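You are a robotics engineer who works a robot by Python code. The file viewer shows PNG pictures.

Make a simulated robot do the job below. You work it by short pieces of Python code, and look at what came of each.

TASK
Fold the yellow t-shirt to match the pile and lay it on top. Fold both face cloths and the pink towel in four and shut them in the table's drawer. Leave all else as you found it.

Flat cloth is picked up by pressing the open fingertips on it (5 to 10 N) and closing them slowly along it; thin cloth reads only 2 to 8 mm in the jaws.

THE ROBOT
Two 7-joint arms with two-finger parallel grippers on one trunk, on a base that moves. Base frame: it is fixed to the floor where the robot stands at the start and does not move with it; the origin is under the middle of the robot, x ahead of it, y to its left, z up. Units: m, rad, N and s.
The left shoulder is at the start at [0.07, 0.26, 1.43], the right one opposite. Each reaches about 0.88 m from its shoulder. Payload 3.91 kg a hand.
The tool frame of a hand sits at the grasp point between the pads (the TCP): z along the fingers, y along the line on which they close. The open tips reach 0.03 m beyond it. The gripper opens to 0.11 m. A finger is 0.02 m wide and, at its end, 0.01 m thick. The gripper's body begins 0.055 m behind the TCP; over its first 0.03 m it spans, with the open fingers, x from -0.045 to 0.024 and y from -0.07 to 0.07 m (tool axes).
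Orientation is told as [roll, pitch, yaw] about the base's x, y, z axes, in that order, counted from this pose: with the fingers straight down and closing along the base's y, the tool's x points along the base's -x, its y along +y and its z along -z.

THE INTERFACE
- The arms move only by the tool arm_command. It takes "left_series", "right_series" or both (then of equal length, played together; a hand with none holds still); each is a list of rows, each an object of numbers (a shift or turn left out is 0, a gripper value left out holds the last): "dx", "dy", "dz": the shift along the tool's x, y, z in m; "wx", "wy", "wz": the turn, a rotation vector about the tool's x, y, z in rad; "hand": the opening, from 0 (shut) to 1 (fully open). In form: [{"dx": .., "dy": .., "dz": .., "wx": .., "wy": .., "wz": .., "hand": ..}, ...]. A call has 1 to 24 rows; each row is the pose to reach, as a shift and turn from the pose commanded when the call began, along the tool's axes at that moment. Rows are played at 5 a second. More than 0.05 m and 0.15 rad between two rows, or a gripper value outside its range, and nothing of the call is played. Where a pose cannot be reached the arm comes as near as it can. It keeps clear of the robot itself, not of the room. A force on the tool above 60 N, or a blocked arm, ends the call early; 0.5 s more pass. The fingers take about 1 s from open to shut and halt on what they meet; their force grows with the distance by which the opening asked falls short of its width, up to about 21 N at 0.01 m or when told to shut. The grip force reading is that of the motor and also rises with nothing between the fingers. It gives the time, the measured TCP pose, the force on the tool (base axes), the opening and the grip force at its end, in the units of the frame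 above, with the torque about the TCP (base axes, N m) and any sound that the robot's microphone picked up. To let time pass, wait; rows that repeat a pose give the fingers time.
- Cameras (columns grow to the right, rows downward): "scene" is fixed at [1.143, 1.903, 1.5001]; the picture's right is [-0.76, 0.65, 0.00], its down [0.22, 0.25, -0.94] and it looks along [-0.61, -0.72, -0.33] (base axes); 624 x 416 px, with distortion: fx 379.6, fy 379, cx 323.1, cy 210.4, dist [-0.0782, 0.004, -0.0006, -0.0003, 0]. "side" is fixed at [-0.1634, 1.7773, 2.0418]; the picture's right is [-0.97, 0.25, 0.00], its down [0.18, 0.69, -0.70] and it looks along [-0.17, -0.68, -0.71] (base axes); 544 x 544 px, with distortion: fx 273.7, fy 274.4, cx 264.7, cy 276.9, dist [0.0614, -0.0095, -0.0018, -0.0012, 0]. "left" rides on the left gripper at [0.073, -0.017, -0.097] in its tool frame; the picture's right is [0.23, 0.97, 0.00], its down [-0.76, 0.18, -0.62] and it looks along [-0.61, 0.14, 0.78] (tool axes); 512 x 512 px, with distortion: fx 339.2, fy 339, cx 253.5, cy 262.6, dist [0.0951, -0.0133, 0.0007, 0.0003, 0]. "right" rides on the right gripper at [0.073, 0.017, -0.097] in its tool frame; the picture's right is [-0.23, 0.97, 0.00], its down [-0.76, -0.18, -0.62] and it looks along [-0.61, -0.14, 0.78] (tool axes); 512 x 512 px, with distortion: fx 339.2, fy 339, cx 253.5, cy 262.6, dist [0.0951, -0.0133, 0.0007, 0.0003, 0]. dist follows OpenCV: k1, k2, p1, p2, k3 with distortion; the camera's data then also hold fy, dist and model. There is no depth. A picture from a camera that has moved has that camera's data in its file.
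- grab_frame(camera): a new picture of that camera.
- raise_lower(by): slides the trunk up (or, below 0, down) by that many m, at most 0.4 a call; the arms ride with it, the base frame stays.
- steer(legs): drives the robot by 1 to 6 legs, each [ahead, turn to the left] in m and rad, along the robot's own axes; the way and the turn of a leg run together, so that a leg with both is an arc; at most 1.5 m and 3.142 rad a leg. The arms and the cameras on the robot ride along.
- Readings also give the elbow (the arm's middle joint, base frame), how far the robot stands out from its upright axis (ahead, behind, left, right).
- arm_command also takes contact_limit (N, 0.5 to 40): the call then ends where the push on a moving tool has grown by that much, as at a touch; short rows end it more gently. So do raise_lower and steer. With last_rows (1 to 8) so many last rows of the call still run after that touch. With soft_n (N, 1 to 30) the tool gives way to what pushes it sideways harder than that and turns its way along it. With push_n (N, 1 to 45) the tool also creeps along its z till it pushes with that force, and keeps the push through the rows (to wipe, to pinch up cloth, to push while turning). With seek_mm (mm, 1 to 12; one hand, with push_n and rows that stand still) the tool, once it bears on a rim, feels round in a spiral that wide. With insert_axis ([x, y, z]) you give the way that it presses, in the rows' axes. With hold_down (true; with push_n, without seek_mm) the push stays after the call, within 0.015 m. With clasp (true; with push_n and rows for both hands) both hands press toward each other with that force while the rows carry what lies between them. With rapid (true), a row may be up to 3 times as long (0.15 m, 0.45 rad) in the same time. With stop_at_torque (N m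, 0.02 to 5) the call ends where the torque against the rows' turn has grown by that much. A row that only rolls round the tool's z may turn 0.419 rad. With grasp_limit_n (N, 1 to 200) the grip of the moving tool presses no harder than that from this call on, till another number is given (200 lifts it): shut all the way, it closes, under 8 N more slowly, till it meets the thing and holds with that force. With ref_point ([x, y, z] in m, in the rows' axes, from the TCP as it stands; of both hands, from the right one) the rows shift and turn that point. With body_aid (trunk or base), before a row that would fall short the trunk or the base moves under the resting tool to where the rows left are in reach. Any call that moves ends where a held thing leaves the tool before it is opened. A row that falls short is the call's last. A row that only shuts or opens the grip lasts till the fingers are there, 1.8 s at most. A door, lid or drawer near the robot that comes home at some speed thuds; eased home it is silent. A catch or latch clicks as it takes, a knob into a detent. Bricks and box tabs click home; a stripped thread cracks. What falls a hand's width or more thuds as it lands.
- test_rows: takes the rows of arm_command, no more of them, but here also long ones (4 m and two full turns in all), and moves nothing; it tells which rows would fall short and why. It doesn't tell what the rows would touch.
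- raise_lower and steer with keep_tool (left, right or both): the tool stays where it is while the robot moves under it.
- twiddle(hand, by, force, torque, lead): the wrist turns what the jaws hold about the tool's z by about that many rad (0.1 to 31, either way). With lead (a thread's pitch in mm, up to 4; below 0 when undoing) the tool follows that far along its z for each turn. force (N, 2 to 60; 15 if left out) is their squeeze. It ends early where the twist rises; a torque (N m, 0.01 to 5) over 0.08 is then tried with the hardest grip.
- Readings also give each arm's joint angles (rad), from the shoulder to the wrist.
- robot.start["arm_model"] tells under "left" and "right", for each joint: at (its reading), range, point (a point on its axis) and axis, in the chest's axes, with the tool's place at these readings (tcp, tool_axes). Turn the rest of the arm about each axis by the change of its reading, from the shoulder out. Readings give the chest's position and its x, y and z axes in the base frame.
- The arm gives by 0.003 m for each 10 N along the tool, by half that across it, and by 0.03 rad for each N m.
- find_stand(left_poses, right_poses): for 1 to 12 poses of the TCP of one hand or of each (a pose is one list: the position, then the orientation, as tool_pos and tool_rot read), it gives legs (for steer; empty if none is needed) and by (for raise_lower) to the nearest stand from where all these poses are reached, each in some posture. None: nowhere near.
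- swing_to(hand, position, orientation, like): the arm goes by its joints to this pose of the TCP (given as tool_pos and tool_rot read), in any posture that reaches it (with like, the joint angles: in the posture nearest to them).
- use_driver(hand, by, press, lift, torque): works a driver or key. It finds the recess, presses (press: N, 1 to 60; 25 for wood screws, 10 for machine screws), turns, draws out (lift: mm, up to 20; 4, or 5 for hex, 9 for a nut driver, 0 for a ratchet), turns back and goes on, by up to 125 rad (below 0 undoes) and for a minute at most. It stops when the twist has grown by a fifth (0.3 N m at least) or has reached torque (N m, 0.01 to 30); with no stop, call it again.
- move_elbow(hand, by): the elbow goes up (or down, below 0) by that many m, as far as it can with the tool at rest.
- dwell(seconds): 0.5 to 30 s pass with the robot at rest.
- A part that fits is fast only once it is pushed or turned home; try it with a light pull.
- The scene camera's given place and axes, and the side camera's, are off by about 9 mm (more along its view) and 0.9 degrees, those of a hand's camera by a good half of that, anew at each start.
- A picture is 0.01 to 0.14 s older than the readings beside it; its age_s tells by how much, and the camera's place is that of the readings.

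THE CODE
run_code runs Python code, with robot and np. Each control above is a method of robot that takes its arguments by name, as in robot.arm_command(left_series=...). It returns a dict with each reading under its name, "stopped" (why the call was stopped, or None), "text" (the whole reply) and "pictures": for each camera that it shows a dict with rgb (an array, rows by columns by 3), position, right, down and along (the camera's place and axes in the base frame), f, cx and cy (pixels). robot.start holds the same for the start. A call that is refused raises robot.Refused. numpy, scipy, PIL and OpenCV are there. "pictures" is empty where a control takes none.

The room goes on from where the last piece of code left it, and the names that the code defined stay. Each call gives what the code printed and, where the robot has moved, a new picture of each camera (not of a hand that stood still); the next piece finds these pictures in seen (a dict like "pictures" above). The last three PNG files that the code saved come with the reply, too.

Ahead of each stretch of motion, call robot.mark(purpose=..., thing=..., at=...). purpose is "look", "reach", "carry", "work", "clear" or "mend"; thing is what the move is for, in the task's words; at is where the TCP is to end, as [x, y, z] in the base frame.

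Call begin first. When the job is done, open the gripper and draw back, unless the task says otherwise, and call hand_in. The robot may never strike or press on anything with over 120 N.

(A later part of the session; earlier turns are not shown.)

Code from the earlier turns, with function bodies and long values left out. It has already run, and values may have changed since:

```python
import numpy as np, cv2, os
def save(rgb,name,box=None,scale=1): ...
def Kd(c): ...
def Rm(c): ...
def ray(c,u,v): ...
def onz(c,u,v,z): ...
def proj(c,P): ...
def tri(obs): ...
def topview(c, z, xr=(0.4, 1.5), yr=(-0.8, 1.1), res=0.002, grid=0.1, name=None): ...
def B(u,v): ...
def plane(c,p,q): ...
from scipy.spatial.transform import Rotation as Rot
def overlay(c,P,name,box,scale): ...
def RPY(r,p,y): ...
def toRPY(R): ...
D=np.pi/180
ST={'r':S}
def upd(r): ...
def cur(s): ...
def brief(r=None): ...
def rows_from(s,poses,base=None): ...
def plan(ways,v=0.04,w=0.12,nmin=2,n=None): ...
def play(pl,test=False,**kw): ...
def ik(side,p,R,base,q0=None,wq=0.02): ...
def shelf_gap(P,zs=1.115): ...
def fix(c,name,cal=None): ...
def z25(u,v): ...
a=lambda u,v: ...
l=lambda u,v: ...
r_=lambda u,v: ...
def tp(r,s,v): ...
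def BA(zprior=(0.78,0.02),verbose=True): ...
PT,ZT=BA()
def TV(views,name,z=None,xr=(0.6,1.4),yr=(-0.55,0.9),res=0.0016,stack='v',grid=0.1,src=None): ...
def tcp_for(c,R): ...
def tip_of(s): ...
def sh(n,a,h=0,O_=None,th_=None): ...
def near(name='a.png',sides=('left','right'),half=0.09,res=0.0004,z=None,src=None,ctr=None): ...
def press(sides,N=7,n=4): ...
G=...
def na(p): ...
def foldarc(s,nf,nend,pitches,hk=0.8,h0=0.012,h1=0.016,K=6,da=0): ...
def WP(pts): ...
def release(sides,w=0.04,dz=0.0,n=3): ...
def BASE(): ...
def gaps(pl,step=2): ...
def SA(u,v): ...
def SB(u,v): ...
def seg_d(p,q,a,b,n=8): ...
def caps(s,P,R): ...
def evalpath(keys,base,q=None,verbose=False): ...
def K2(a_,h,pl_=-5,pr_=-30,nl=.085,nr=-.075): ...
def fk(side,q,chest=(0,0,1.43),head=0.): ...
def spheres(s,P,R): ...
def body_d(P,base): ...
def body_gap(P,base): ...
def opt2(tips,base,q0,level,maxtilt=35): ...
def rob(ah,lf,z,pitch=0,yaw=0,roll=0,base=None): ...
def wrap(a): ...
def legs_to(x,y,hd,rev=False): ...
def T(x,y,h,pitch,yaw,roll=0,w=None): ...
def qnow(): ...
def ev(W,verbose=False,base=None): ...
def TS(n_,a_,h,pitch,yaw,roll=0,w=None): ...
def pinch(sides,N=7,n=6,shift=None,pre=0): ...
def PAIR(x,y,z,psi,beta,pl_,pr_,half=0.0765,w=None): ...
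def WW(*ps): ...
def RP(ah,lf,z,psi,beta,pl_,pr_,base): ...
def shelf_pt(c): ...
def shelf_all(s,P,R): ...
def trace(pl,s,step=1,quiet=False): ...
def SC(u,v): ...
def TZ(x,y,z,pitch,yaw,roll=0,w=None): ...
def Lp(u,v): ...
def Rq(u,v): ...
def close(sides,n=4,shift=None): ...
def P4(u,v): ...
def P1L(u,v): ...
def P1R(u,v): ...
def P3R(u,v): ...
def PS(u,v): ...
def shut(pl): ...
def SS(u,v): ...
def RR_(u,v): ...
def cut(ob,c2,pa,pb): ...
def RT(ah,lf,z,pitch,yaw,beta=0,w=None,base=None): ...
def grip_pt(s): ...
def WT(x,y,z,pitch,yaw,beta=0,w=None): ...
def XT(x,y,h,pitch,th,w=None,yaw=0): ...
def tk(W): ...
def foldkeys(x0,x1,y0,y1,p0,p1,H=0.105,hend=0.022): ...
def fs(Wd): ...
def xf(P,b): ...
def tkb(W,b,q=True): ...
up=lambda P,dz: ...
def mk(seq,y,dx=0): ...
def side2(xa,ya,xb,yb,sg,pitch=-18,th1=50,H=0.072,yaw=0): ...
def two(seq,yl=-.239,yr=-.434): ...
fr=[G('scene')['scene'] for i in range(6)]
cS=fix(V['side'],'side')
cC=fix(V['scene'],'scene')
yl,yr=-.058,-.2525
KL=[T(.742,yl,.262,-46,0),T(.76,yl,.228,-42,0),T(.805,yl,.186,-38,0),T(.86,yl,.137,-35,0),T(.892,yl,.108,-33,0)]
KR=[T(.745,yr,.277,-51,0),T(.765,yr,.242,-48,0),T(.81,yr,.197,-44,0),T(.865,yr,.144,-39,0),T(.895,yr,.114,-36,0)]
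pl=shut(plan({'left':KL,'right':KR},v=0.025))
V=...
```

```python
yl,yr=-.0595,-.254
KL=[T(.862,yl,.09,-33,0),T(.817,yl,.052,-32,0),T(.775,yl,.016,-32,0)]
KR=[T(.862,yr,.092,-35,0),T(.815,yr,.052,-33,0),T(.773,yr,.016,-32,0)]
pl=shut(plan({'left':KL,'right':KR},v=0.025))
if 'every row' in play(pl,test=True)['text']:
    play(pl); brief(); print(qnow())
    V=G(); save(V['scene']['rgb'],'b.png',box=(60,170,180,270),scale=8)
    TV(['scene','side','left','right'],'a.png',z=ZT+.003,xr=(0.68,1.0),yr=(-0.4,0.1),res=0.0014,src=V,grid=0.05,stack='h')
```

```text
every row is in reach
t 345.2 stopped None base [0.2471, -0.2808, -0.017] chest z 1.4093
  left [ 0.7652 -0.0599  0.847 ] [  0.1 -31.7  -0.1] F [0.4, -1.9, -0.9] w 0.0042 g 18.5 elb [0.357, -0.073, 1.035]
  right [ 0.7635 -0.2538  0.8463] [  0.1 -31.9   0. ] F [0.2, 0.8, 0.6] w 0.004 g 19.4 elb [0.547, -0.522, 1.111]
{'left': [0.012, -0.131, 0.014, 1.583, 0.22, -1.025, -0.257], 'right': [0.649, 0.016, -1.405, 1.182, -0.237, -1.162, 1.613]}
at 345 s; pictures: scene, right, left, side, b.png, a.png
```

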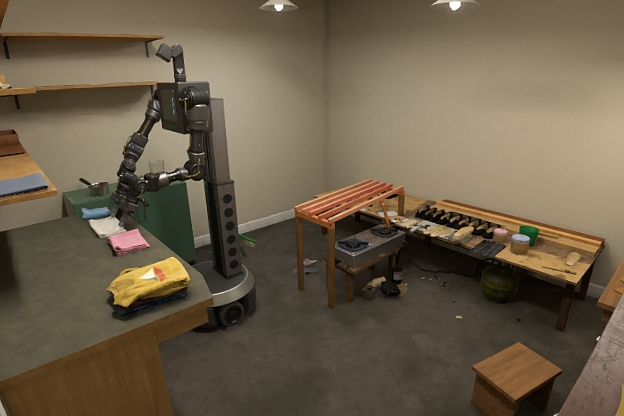

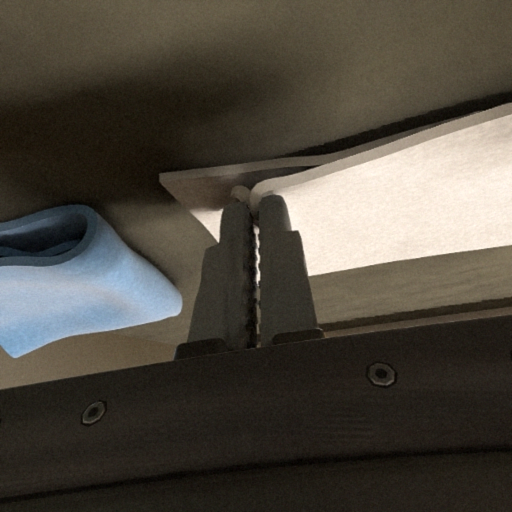

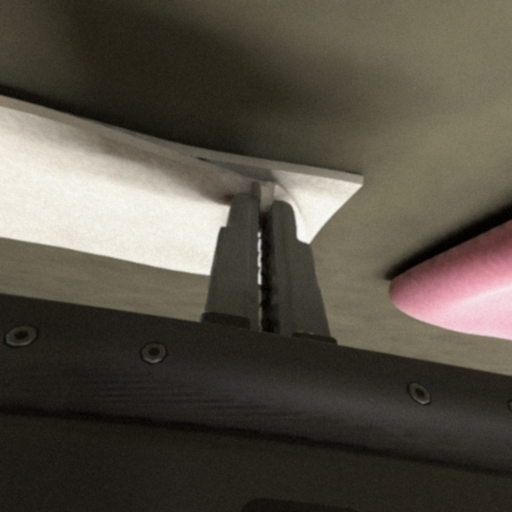

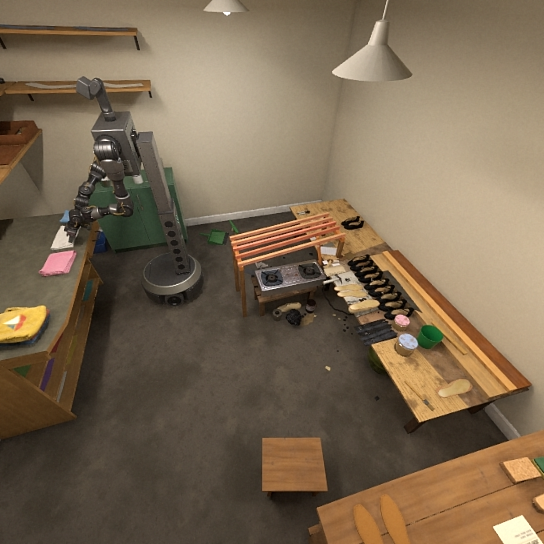

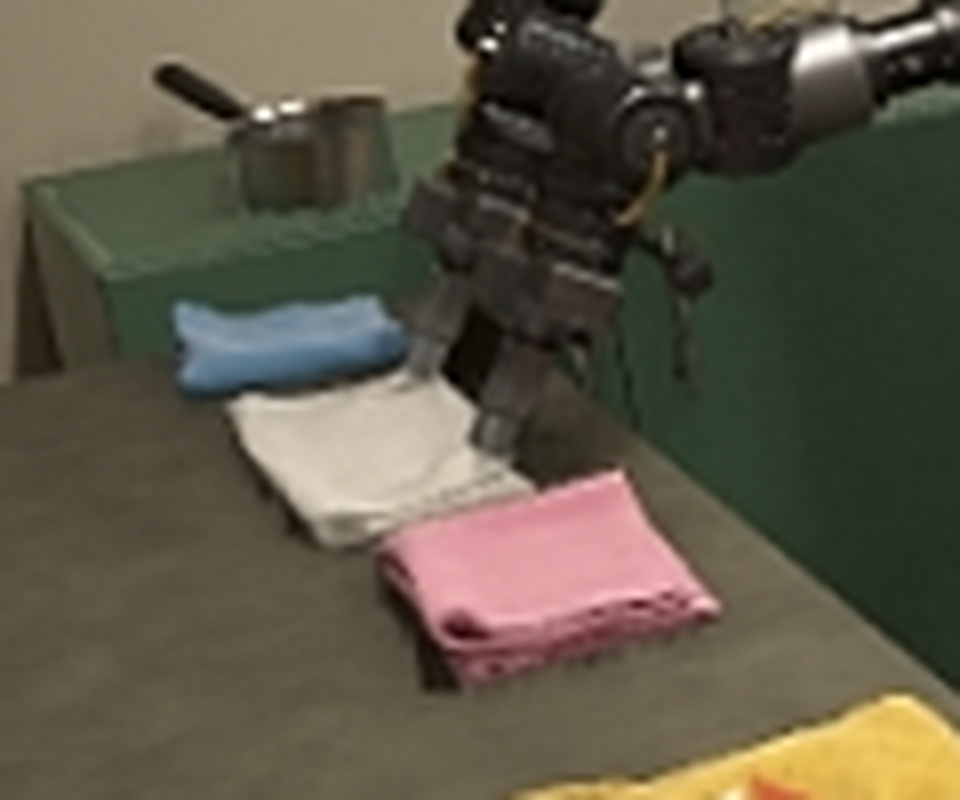

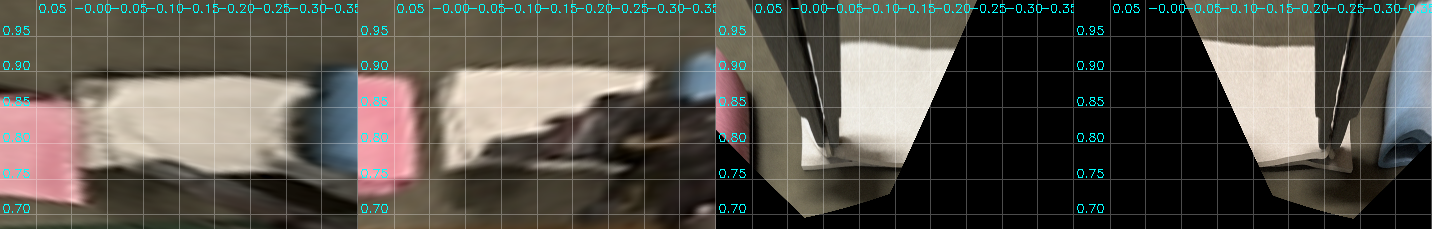

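```python
O1={'left':[T(.775,-.047,.018,-32,0,w=.03),T(.755,-.046,.04,-31,0,w=.036),T(.775,-.09,.085,-26,0,w=.045),XT(.82,-.22,.07,-20,2,.045),XT(.83,-.262,.03,-19,3,.045)],
    'right':[T(.773,-.267,.018,-32,0,w=.03),T(.753,-.27,.04,-31,0,w=.036),T(.70,-.34,.08,-26,0,w=.045),T(.62,-.44,.09,-20,10,w=.05),T(.60,-.45,.09,-20,15,w=.05)]}
F=side2(.83,-.255,.83,-.07,-1,-19,42,H=0.07)
ok=tk({'left':O1['left']+F,'right':O1['right']})
pl=plan(O1,v=0.035)
print(ev(O1))
if ok and 'every row' in play(pl,test=True)['text']:
    robot.mark(purpose='clear',thing='white face cloth',at=[float(v) for v in O1['left'][1][0]])
    play(plan({s:P[:1] for s,P in O1.items()},n=3))
    robot.mark(purpose='reach',thing='white face cloth',at=[float(v) for v in O1['left'][-1][0]])
    play(plan({s:P[1:] for s,P in O1.items()},v=0.035)); brief(); print(qnow())
    V=G(); near('a.png',('left',),src=V,z=ZT+.007,res=0.0003)
    TV(['scene','side','left','right'],'b.png',z=ZT+.006,xr=(0.68,1.0),yr=(-0.4,0.1),res=0.0014,src=V,grid=0.05,stack='h')
```

```text
every row is in reach
{'err': 0.0, 'arms': 0.068, 'body': -0.005, 'shelf': 0.275, 'q6': -1.558, 'q4': 0.993}
every row is in reach
t 350.3 stopped None base [0.2471, -0.2808, -0.017] chest z 1.4091
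  left [ 0.8275 -0.2637  0.8615] [  3.2 -19.2  -0.7] F [-0.3, -1.3, -0.5] w 0.046 g 0.0 elb [0.515, -0.096, 1.091]
  right [ 0.5972 -0.4512  0.9205] [ -0.4 -20.2  15.3] F [0.1, 0.8, 0.7] w 0.05 g 0.0 elb [0.254, -0.517, 1.035]
{'left': [0.485, -0.133, -0.696, 1.037, 0.161, -1.271, 0.557], 'right': [-0.243, -0.066, -0.019, 2.133, -0.834, -1.539, 0.548]}
at 350 s; pictures: scene, right, left, side, a.png, b.png
```

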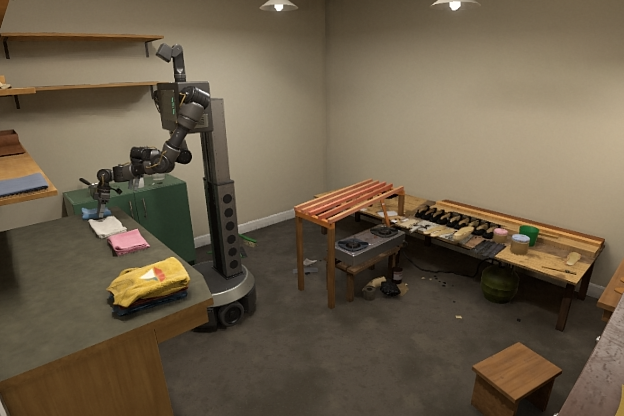

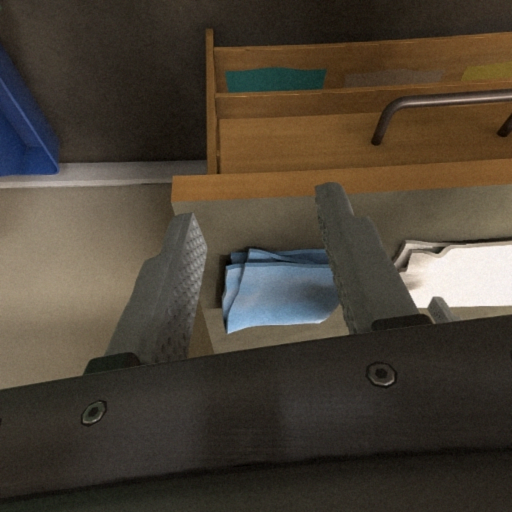

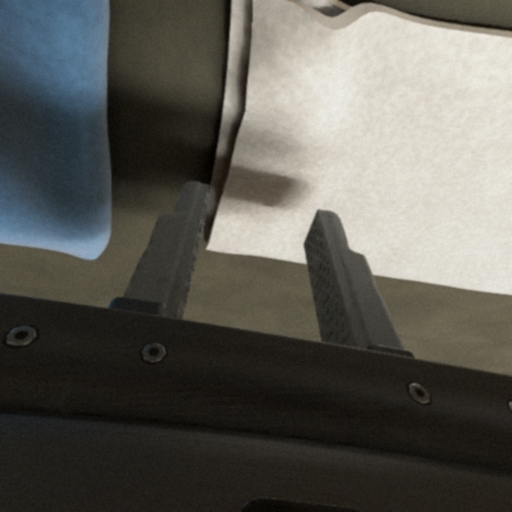

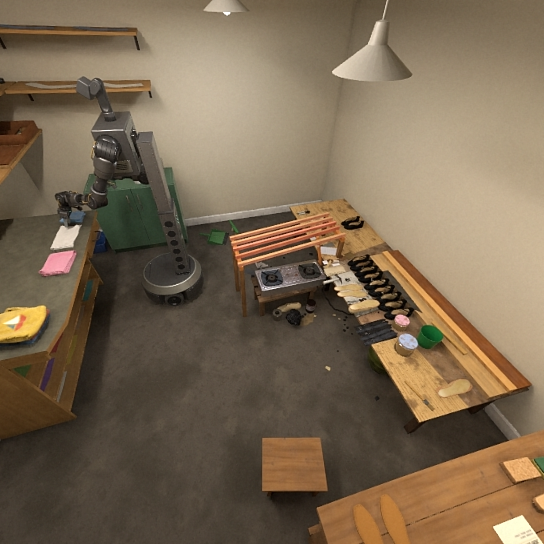

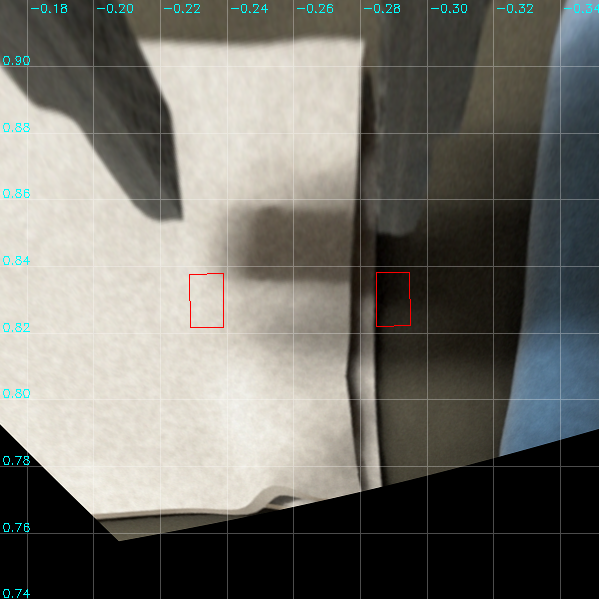

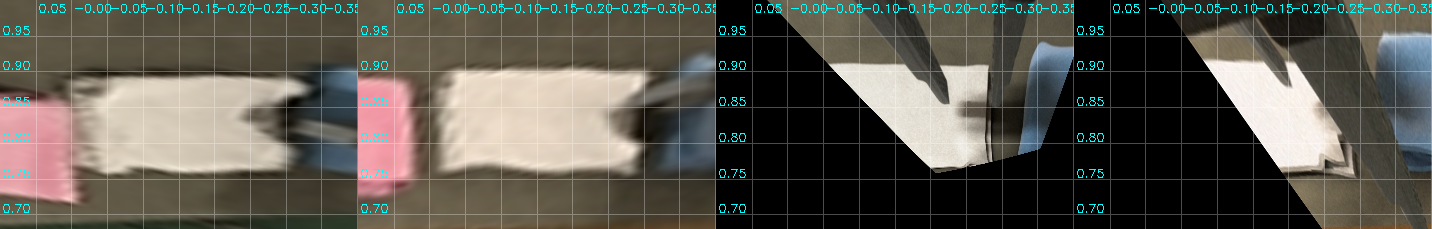

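```python
play(plan({'left':[XT(.828,-.2575,.008,-19,4,.045)]},v=0.012,n=3))
press(['left'],N=7,n=4)
pinch(['left'],N=7,n=6,shift={'left':[0,0.012,0]})
```

```text
press: None [('left', array([ 0.83  , -0.2569,  0.8051]), [-2.9, -0.7, 5.5])]
pinch: None [('left', array([ 0.8313, -0.2469,  0.805 ]), [-0.4, -3.0, 6.6], 0.0104, 19.9)]
at 355 s; pictures: scene, left, side
```

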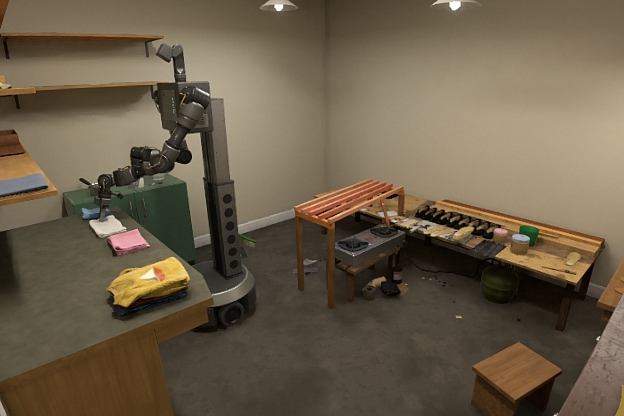

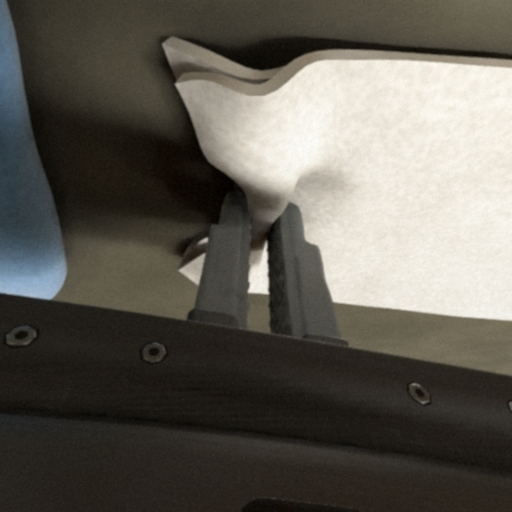

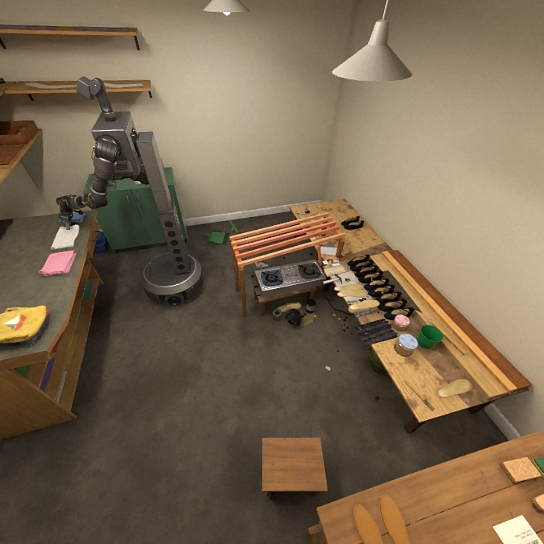

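```python
F=side2(.831,-.247,.829,-.070,-1,-19,43,H=0.07)
O=[XT(.829,-.055,.035,-19,-43,.028),XT(.829,-.012,.042,-19,-43,.032),XT(.82,.005,.08,-20,-34,.04),XT(.79,.02,.125,-22,-15,.05)]
pl=shut(plan({'left':F},v=0.025,w=0.11))
if tk({'left':F+O}) and 'every row' in play(pl,test=True)['text']:
    robot.mark(purpose='work',thing='white face cloth',at=[float(v) for v in F[-1][0]])
    r=play(pl); print(r['left_grip_width'])
    V0=G('left')
    if not r['stopped'] and r['left_grip_width']>0.006:
        robot.mark(purpose='clear',thing='white face cloth',at=[float(v) for v in O[-1][0]])
        release(['left'],w=0.028,dz=0.002,n=3)
        play(plan({'left':O},v=0.03))
    brief(); print(qnow())
    V=G(); TV(['scene','side','left'],'a.png',z=ZT+.015,xr=(0.68,1.0),yr=(-0.25,0.15),res=0.0009,src=V,grid=0.05,stack='h')
    save(V['scene']['rgb'],'b.png',box=(60,185,170,265),scale=9)
```

```text
every row is in reach
every row is in reach
  miss left 0.0043 0.002
0.0086
t 361.6 stopped None base [0.2471, -0.2808, -0.017] chest z 1.4096
  left [0.7868 0.0282 0.9551] [-16.5 -21.4   6.2] F [0.8, -1.0, -0.8] w 0.0486 g 0.1 elb [0.476, 0.193, 1.138]
  right [ 0.5974 -0.451   0.9205] [ -0.4 -20.1  15.2] F [0.1, 0.6, 0.6] w 0.05 g 0.0 elb [0.254, -0.518, 1.036]
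{'left': [0.414, 0.644, -0.351, 1.621, -1.272, -0.702, 1.761], 'right': [-0.243, -0.063, -0.023, 2.131, -0.834, -1.539, 0.553]}
at 362 s; pictures: scene, left, side, a.png, b.png
```

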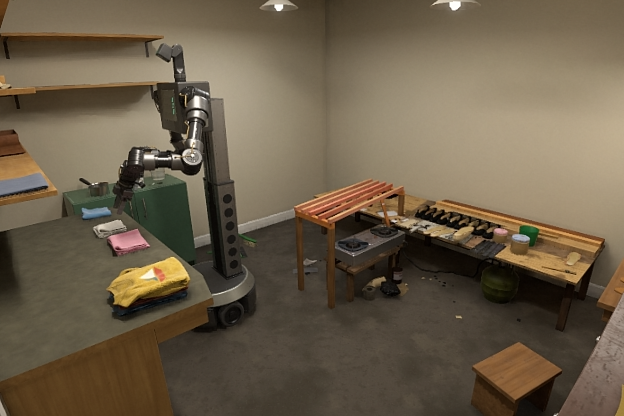

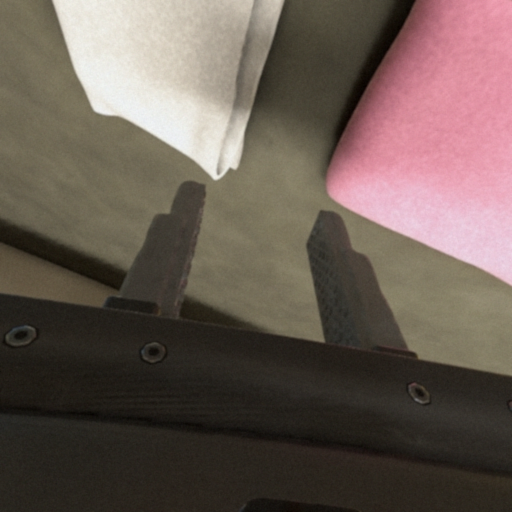

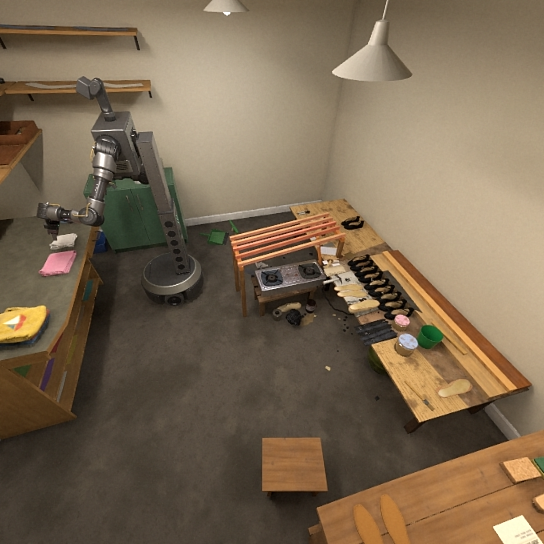

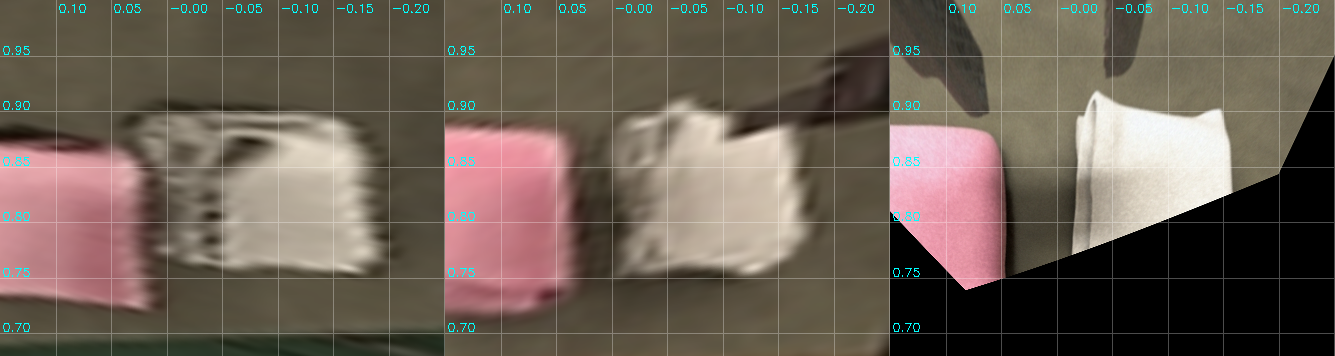

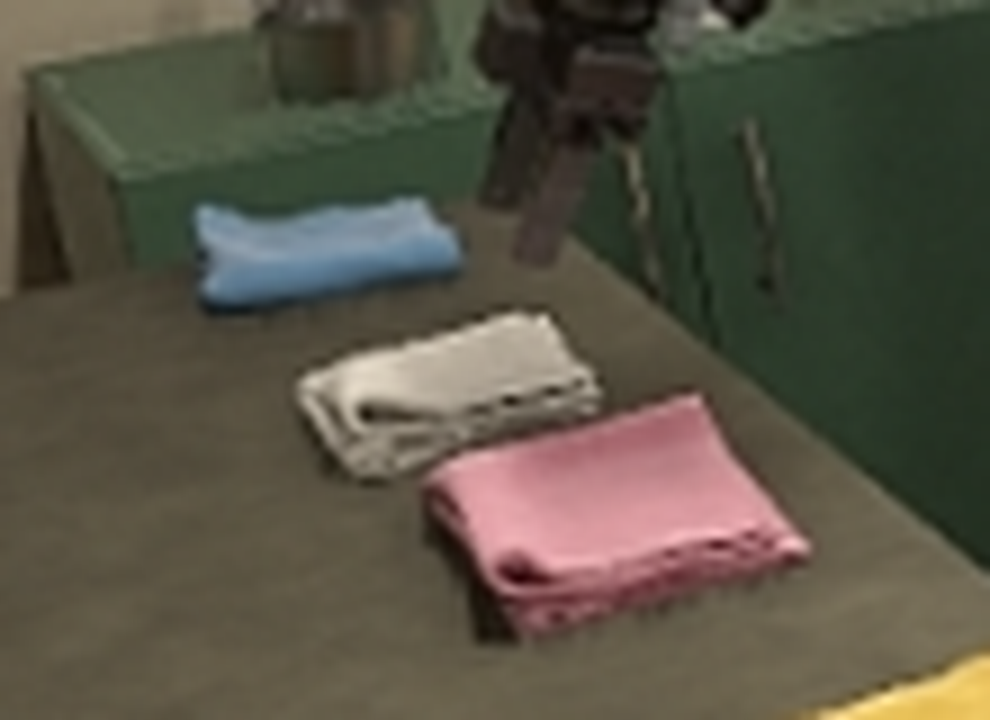

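```python
V=G()
save(V['right']['rgb'],'a.png',box=(150,20,512,220),scale=4)
save(V['side']['rgb'],'b.png',box=(70,200,120,270),scale=16)
```

```text
at 362 s; pictures: a.png, b.png
```

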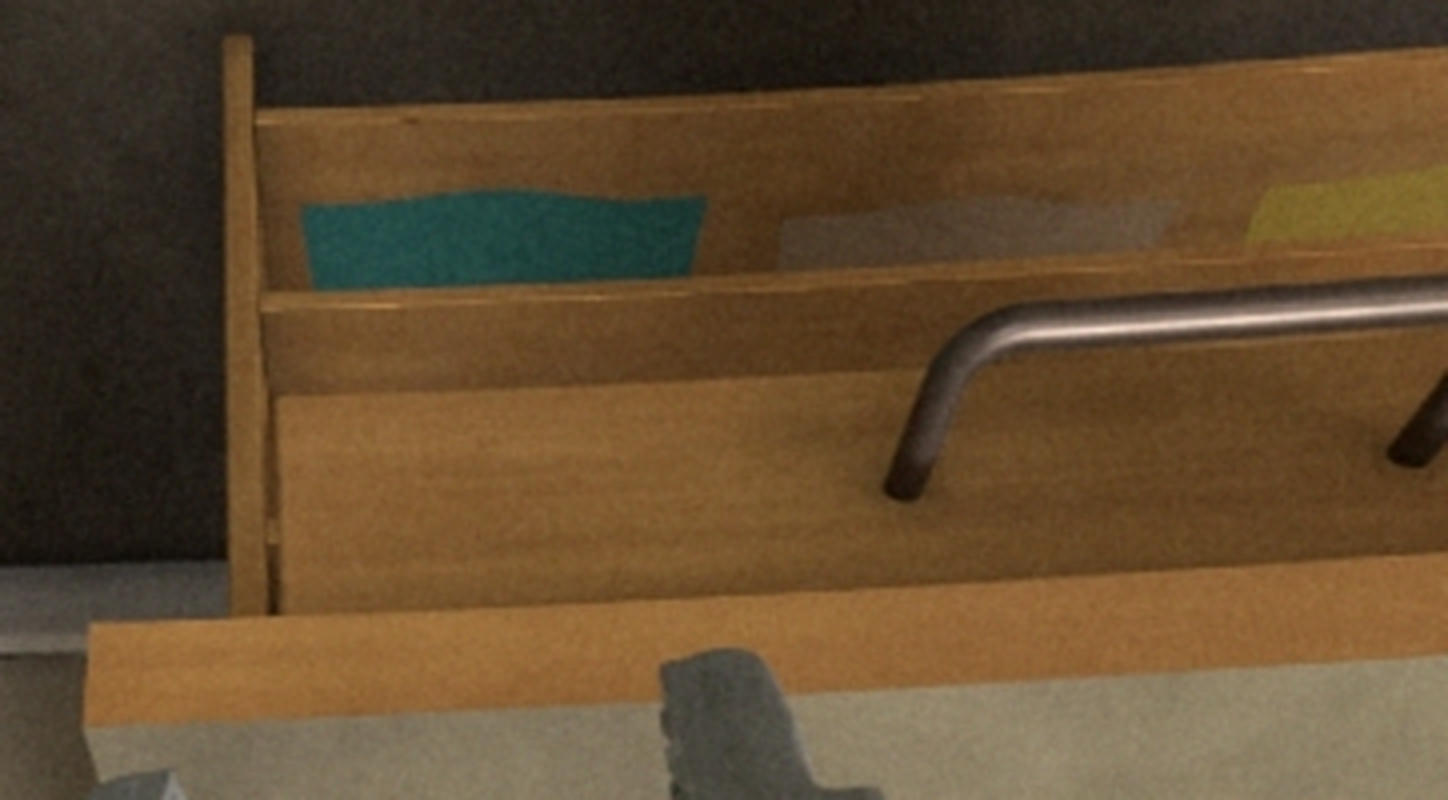

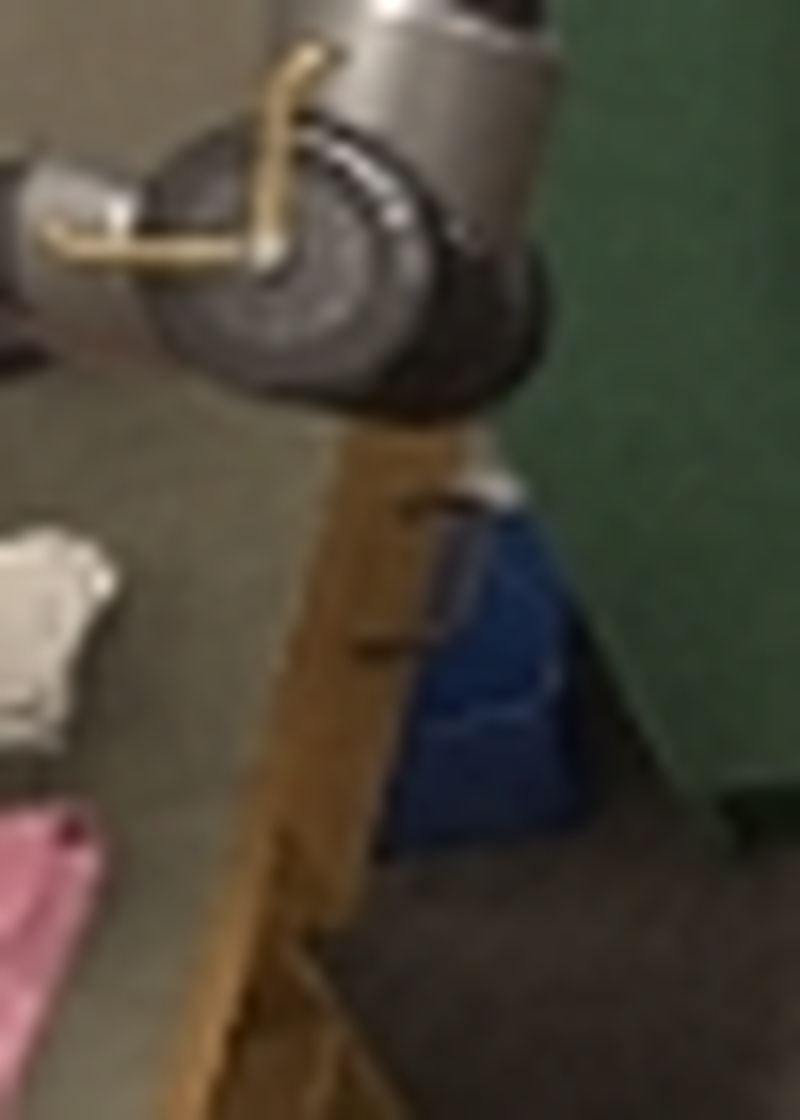

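```python
cR=fix(V['right'],'right');cS=fix(V['side'],'side')
a=lambda u,v:(cR,150+u/4-.375,20+v/4-.375); b=lambda u,v:(cS,70+u/16-.47,200+v/16-.47)
p1=tri([a(903,488),b(405,512)]);p2=tri([a(1408,455),b(357,652)]);p3=tri([a(985,335),b(478,512)])
print(p1,p2,p3)
print('table edge',onz(cR,*a(90,725)[1:],ZT),onz(cR,*a(1440,655)[1:],ZT))
def onx(c,u,v,x):
    o=np.array(c['position']);d=onz(c,u,v,0.)-o;return o+d*(x-o[0])/d[0]
for x in (0.69,0.70,0.71,0.72): print(x,'posts',onx(*a(903,488),x).round(3),onx(*a(1408,455),x).round(3),'front bottom',onx(*a(278,397),x).round(3),'underside',onx(*a(90,625),x).round(3))
for z in (0.68,0.69,0.70,0.71): print(z,'bar',onz(*a(1050,325),z).round(3),onz(*a(1440,297),z).round(3))
```

```text
(array([ 0.70993211, -0.3139983 ,  0.71597772]), [0.0027, 0.0027]) (array([ 0.70862879, -0.19453992,  0.71734784]), [0.0001, 0.0001]) (array([ 0.67550799, -0.30855166,  0.71326989]), [0.0006, 0.0006])
table edge [ 0.69615064 -0.5020086   0.80056497] [ 0.68842411 -0.23943479  0.80056497]
0.69 posts [ 0.69  -0.329  0.745] [ 0.69  -0.218  0.74 ] front bottom [ 0.69  -0.464  0.711] underside [ 0.69  -0.502  0.78 ]
0.7 posts [ 0.7   -0.322  0.732] [ 0.7   -0.205  0.728] front bottom [ 0.7   -0.464  0.697] underside [ 0.7   -0.504  0.77 ]
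0.71 posts [ 0.71  -0.316  0.72 ] [ 0.71  -0.193  0.716] front bottom [ 0.71  -0.464  0.683] underside [ 0.71  -0.506  0.76 ]
0.72 posts [ 0.72  -0.309  0.708] [ 0.72  -0.18   0.703] front bottom [ 0.72  -0.464  0.669] underside [ 0.72  -0.508  0.749]
0.68 bar [ 0.697 -0.274  0.68 ] [ 0.693 -0.181  0.68 ]
0.69 bar [ 0.69 -0.28  0.69] [ 0.687 -0.191  0.69 ]
0.7 bar [ 0.683 -0.287  0.7  ] [ 0.68 -0.2   0.7 ]
0.71 bar [ 0.677 -0.293  0.71 ] [ 0.674 -0.209  0.71 ]
at 362 s; pictures: none, as the robot has not moved
```

```python
ax=np.array([np.cos(1.7*D),np.sin(1.7*D),0.])
HB=np.array([0.673,-0.254,0.716])
def HP(pull=0.,back=0.,pitch=-25,beta=55,w=None):
    R=Rot.from_euler('z',1.7*D).as_matrix()@Rot.from_euler('y',-beta*D).as_matrix()@RPY(0,pitch*D,90*D)
    return (HB-ax*pull-(0.014+back)*R[:,2],R,w)
pl0=cur('left')
for b in [(0.10,-0.278,-0.017,1.25),(0.10,-0.278,-0.017,1.30),(0.14,-0.279,-0.017,1.28),(0.06,-0.278,-0.017,1.25)]:
    Hs=[HP(0,.07),HP(0),HP(.1),HP(.2),HP(.27),HP(.33)]
    Ls=[(pl0[0],pl0[1],None),XT(.81,.07,.01,-25,5),XT(.80,.07,.24,-35,10),XT(.6,-.1,.2,-25,10),XT(.6,-.2,-.02,-15,10),XT(.6,-.26,-.1,-10,10),XT(.45,-.2,-.1,-10,10)]
    print(np.round(b,2),'R',tkb({'right':Hs},b),' L',tkb({'left':Ls},b))
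    print('   ',ev({'right':Hs},base=b))
    Bs=[XT(.83,-.345,.01,-25,-5),XT(.82,-.345,.17,-30,-10),XT(.6,-.42,.1,-20,-10),XT(.6,-.32,-.1,-10,-10)]
    print('    blue',tkb({'right':Bs},b))
```

```text
[ 0.1  -0.28 -0.02  1.25] R every row is in reach  L left hand would fall short: row 4, 5, 6, 7 (row 4: joint 5, 7 at its end (1 is at the shoulder))
    {'err': 0.0, 'arms': 9.0, 'body': 0.029, 'shelf': 0.574, 'q6': -0.599, 'q4': 1.274}
    blue right hand would fall short: row 3, 4 (row 3: joint 6 at its end (1 is at the shoulder))
[ 0.1  -0.28 -0.02  1.3 ] R every row is in reach  L left hand would fall short: row 4, 5, 7 (row 4: joint 5, 7 at its end (1 is at the shoulder))
    {'err': 0.0, 'arms': 9.0, 'body': 0.022, 'shelf': 0.574, 'q6': -0.437, 'q4': 1.042}
    blue every row is in reach
[ 0.14 -0.28 -0.02  1.28] R every row is in reach  L left hand would fall short: row 4, 5, 6, 7 (row 4: joint 5, 7 at its end (1 is at the shoulder))
    {'err': 0.0, 'arms': 9.0, 'body': 0.017, 'shelf': 0.574, 'q6': -0.513, 'q4': 1.274}
    blue right hand would fall short: row 3, 4 (row 3: joint 6 at its end (1 is at the shoulder))
[ 0.06 -0.28 -0.02  1.25] R every row is in reach  L left hand would fall short: row 4, 5, 7 (row 4: joint 5, 7 at its end (1 is at the shoulder))
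    {'err': 0.0, 'arms': 9.0, 'body': 0.027, 'shelf': 0.574, 'q6': -0.571, 'q4': 1.123}
    blue right hand would fall short: row 1, 3, 4 (row 1: the arm is stretched)
at 362 s; pictures: scene, side
```

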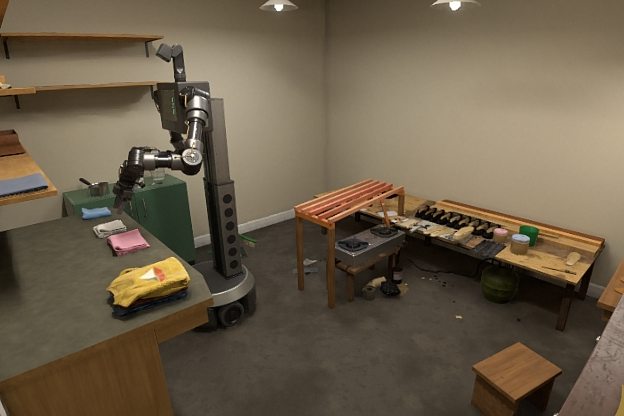

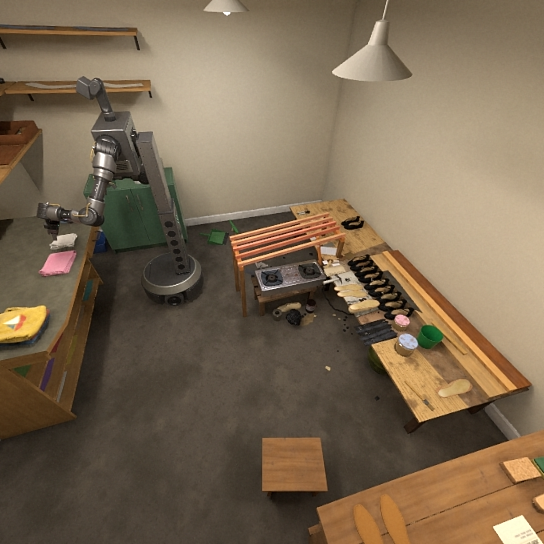

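```python
robot.mark(purpose='reach',thing='drawer',at=[float(v) for v in HP()[0]])
upd(robot.steer(legs=[[-0.135,0.]]))
upd(robot.raise_lower(by=-0.105,keep_tool='left'))
brief()
mid=HP(0,.13,w=.04); mid=(mid[0]+[0,-0.03,0],Rot.from_euler('y',-35*D).as_matrix()@RPY(0,-22*D,65*D),.04)
pl=plan({'right':[mid,HP(0,.05,w=.04)]},v=0.035)
if 'every row' in play(pl,test=True)['text'] and tk({'right':[mid,HP(0,.05),HP(0),HP(.1),HP(.2),HP(.27),HP(.33)]}):
    play(pl); brief(); print(qnow())
    V=G(); c=fix(V['right'],'right'); im=np.ascontiguousarray(V['right']['rgb']).copy()
    for P in ([.675,-.305,.716],[.673,-.254,.716],[.672,-.2,.716],[.71,-.314,.716],[.709,-.1945,.717]):
        u=proj(c,np.array([P]))[0]; cv2.circle(im,(int(u[0]),int(u[1])),3,(255,0,0),1)
    save(im,'a.png',scale=2)
```

```text
t 365.6 stopped None base [0.1124, -0.2775, -0.016] chest z 1.3044
  left [0.6519 0.0305 0.9551] [-16.6 -21.3   6.2] F [1.0, -1.0, -0.8] w 0.0486 g 0.1 elb [0.386, 0.24, 1.113]
  right [ 0.4631 -0.4497  0.8157] [  0.  -20.3  15.1] F [0.0, 0.6, 0.4] w 0.05 g 0.0 elb [0.117, -0.509, 0.931]
every row is in reach
every row is in reach
t 370.2 stopped None base [0.1125, -0.2775, -0.016] chest z 1.3044
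  left [0.6519 0.0303 0.9546] [-16.7 -21.3   6.2] F [0.8, -1.1, -0.8] w 0.0486 g 0.0 elb [0.385, 0.24, 1.113]
  right [ 0.6262 -0.2832  0.7488] [-57.7 -13.9 112.6] F [0.0, 0.9, 0.4] w 0.041 g 0.0 elb [0.432, -0.604, 1.028]
{'left': [0.698, 0.817, -0.578, 1.847, -1.466, -0.527, 2.224], 'right': [0.78, 0.227, -2.042, 1.309, 0.557, -0.641, -0.072]}
at 370 s; pictures: scene, right, left, side, a.png
```

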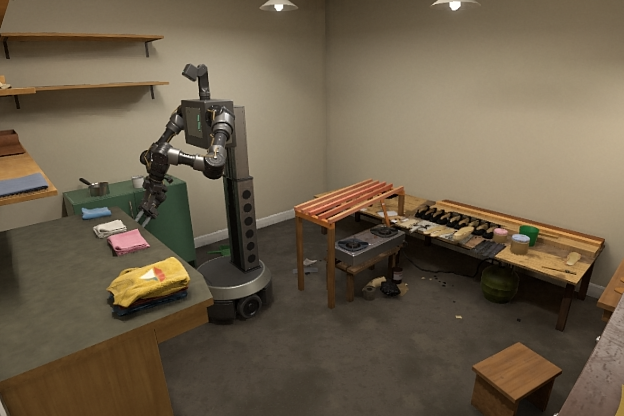

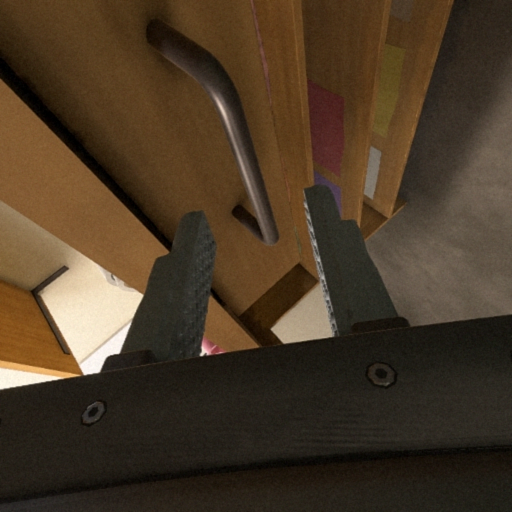

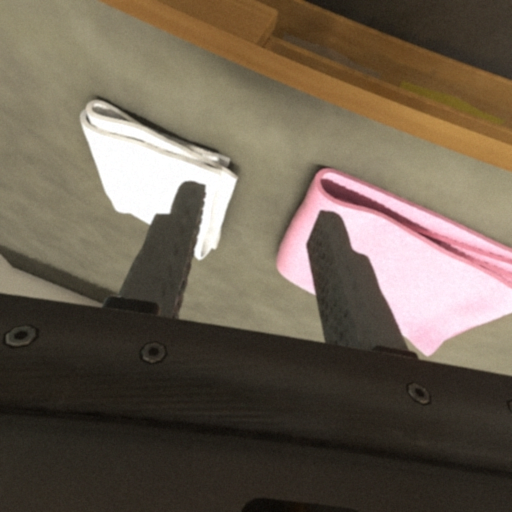

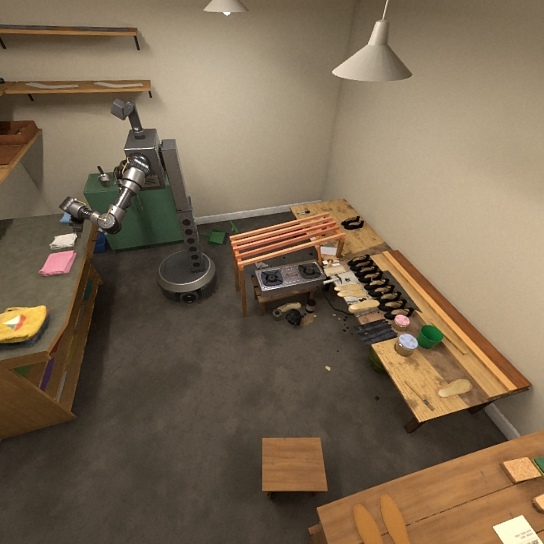

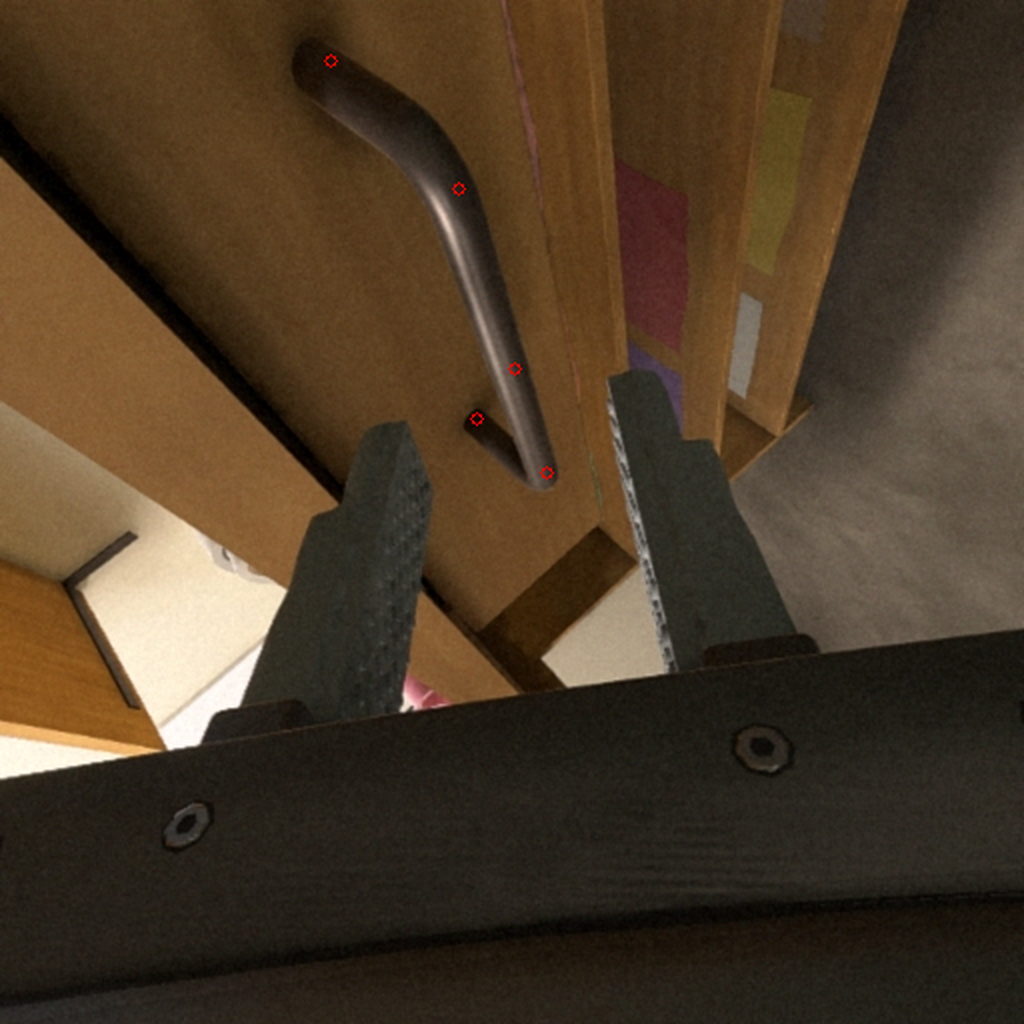

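```python
HB=np.array([0.674,-0.254,0.7172])
play(plan({'right':[HP(0,.02,w=.03),HP(0,.001,w=.028)]},v=0.02))
print(ST['r']['right_contact_force'])
r=upd(robot.arm_command(right_series=[dict(hand=0.),dict(hand=0.)]))
print(r['right_grip_width'],r['right_grasp_force'],r['right_contact_force'])
if 0.004<r['right_grip_width']<0.014:
    robot.mark(purpose='work',thing='drawer',at=[float(v) for v in HP(.2,.001)[0]])
    R=cur('right')[1]; d=R.T@(-ax)
    s=np.cumsum([.004,.008,.014]+[.02]*7+[.016,.012,.006])
    r=upd(robot.arm_command(right_series=[dict(dx=float(d[0]*k),dy=float(d[1]*k),dz=float(d[2]*k),hand=0.) for k in s],soft_n=10))
    print(r['text']); brief()
    V=G(); save(V['side']['rgb'],'a.png',box=(40,180,180,300),scale=7);save(V['scene']['rgb'],'b.png',box=(80,170,240,290),scale=6)
```

```text
[-0.1, 1.2, 0.7]
0.0098 21.2 [-0.5, 1.0, 0.7]
t: 375.9
left_tool_pos: [0.6528, 0.0304, 0.9539]
left_tool_rot: [-0.292, -0.37, 0.108]
left_contact_force: [0.7, -1.0, -0.7]
left_wrist_torque: [0.12, 0.05, 0.02]
left_grip_width: 0.0486
left_grasp_force: 0.0
left_joint angles: [0.695, 0.817, -0.578, 1.845, -1.463, -0.529, 2.222]
left_elbow: [0.385, 0.24, 1.113]
right_tool_pos: [0.4701, -0.2668, 0.7256]
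right_tool_rot: [-1.011, -0.244, 1.958]
right_contact_force: [11.7, 0.4, 2.7]
right_wrist_torque: [-0.21, -0.05, -0.19]
right_grip_width: 0.0098
right_grasp_force: 21.2
right_joint angles: [0.525, 0.183, -2.187, 1.431, 1.058, -0.737, -0.475]
right_elbow: [0.353, -0.588, 0.971]
right joints allow a turn about the tool's z of: [4.538, -2.793]
trunk travel left (down, up): [-0.815, 0.125]
robot x, y, heading: [0.1125, -0.2775, -0.016]
stands out: [0.56, 0.28, 0.61, 0.38]
chest position: [0.1147, -0.2801, 1.3052]
chest axes: [[0.9999, -0.015, -0.0011], [0.015, 0.9999, -0.0002], [0.0011, 0.0002, 1.0]]
stops so far: 1
t 375.9 stopped None base [0.1125, -0.2775, -0.016] chest z 1.3052
  left [0.6528 0.0304 0.9539] [-16.7 -21.2   6.2] F [0.7, -1.0, -0.7] w 0.0486 g 0.0 elb [0.385, 0.24, 1.113]
  right [ 0.4701 -0.2668  0.7256] [-57.9 -14.  112.2] F [11.7, 0.4, 2.7] w 0.0098 g 21.2 elb [0.353, -0.588, 0.971]
at 376 s; pictures: scene, right, side, a.png, b.png
```

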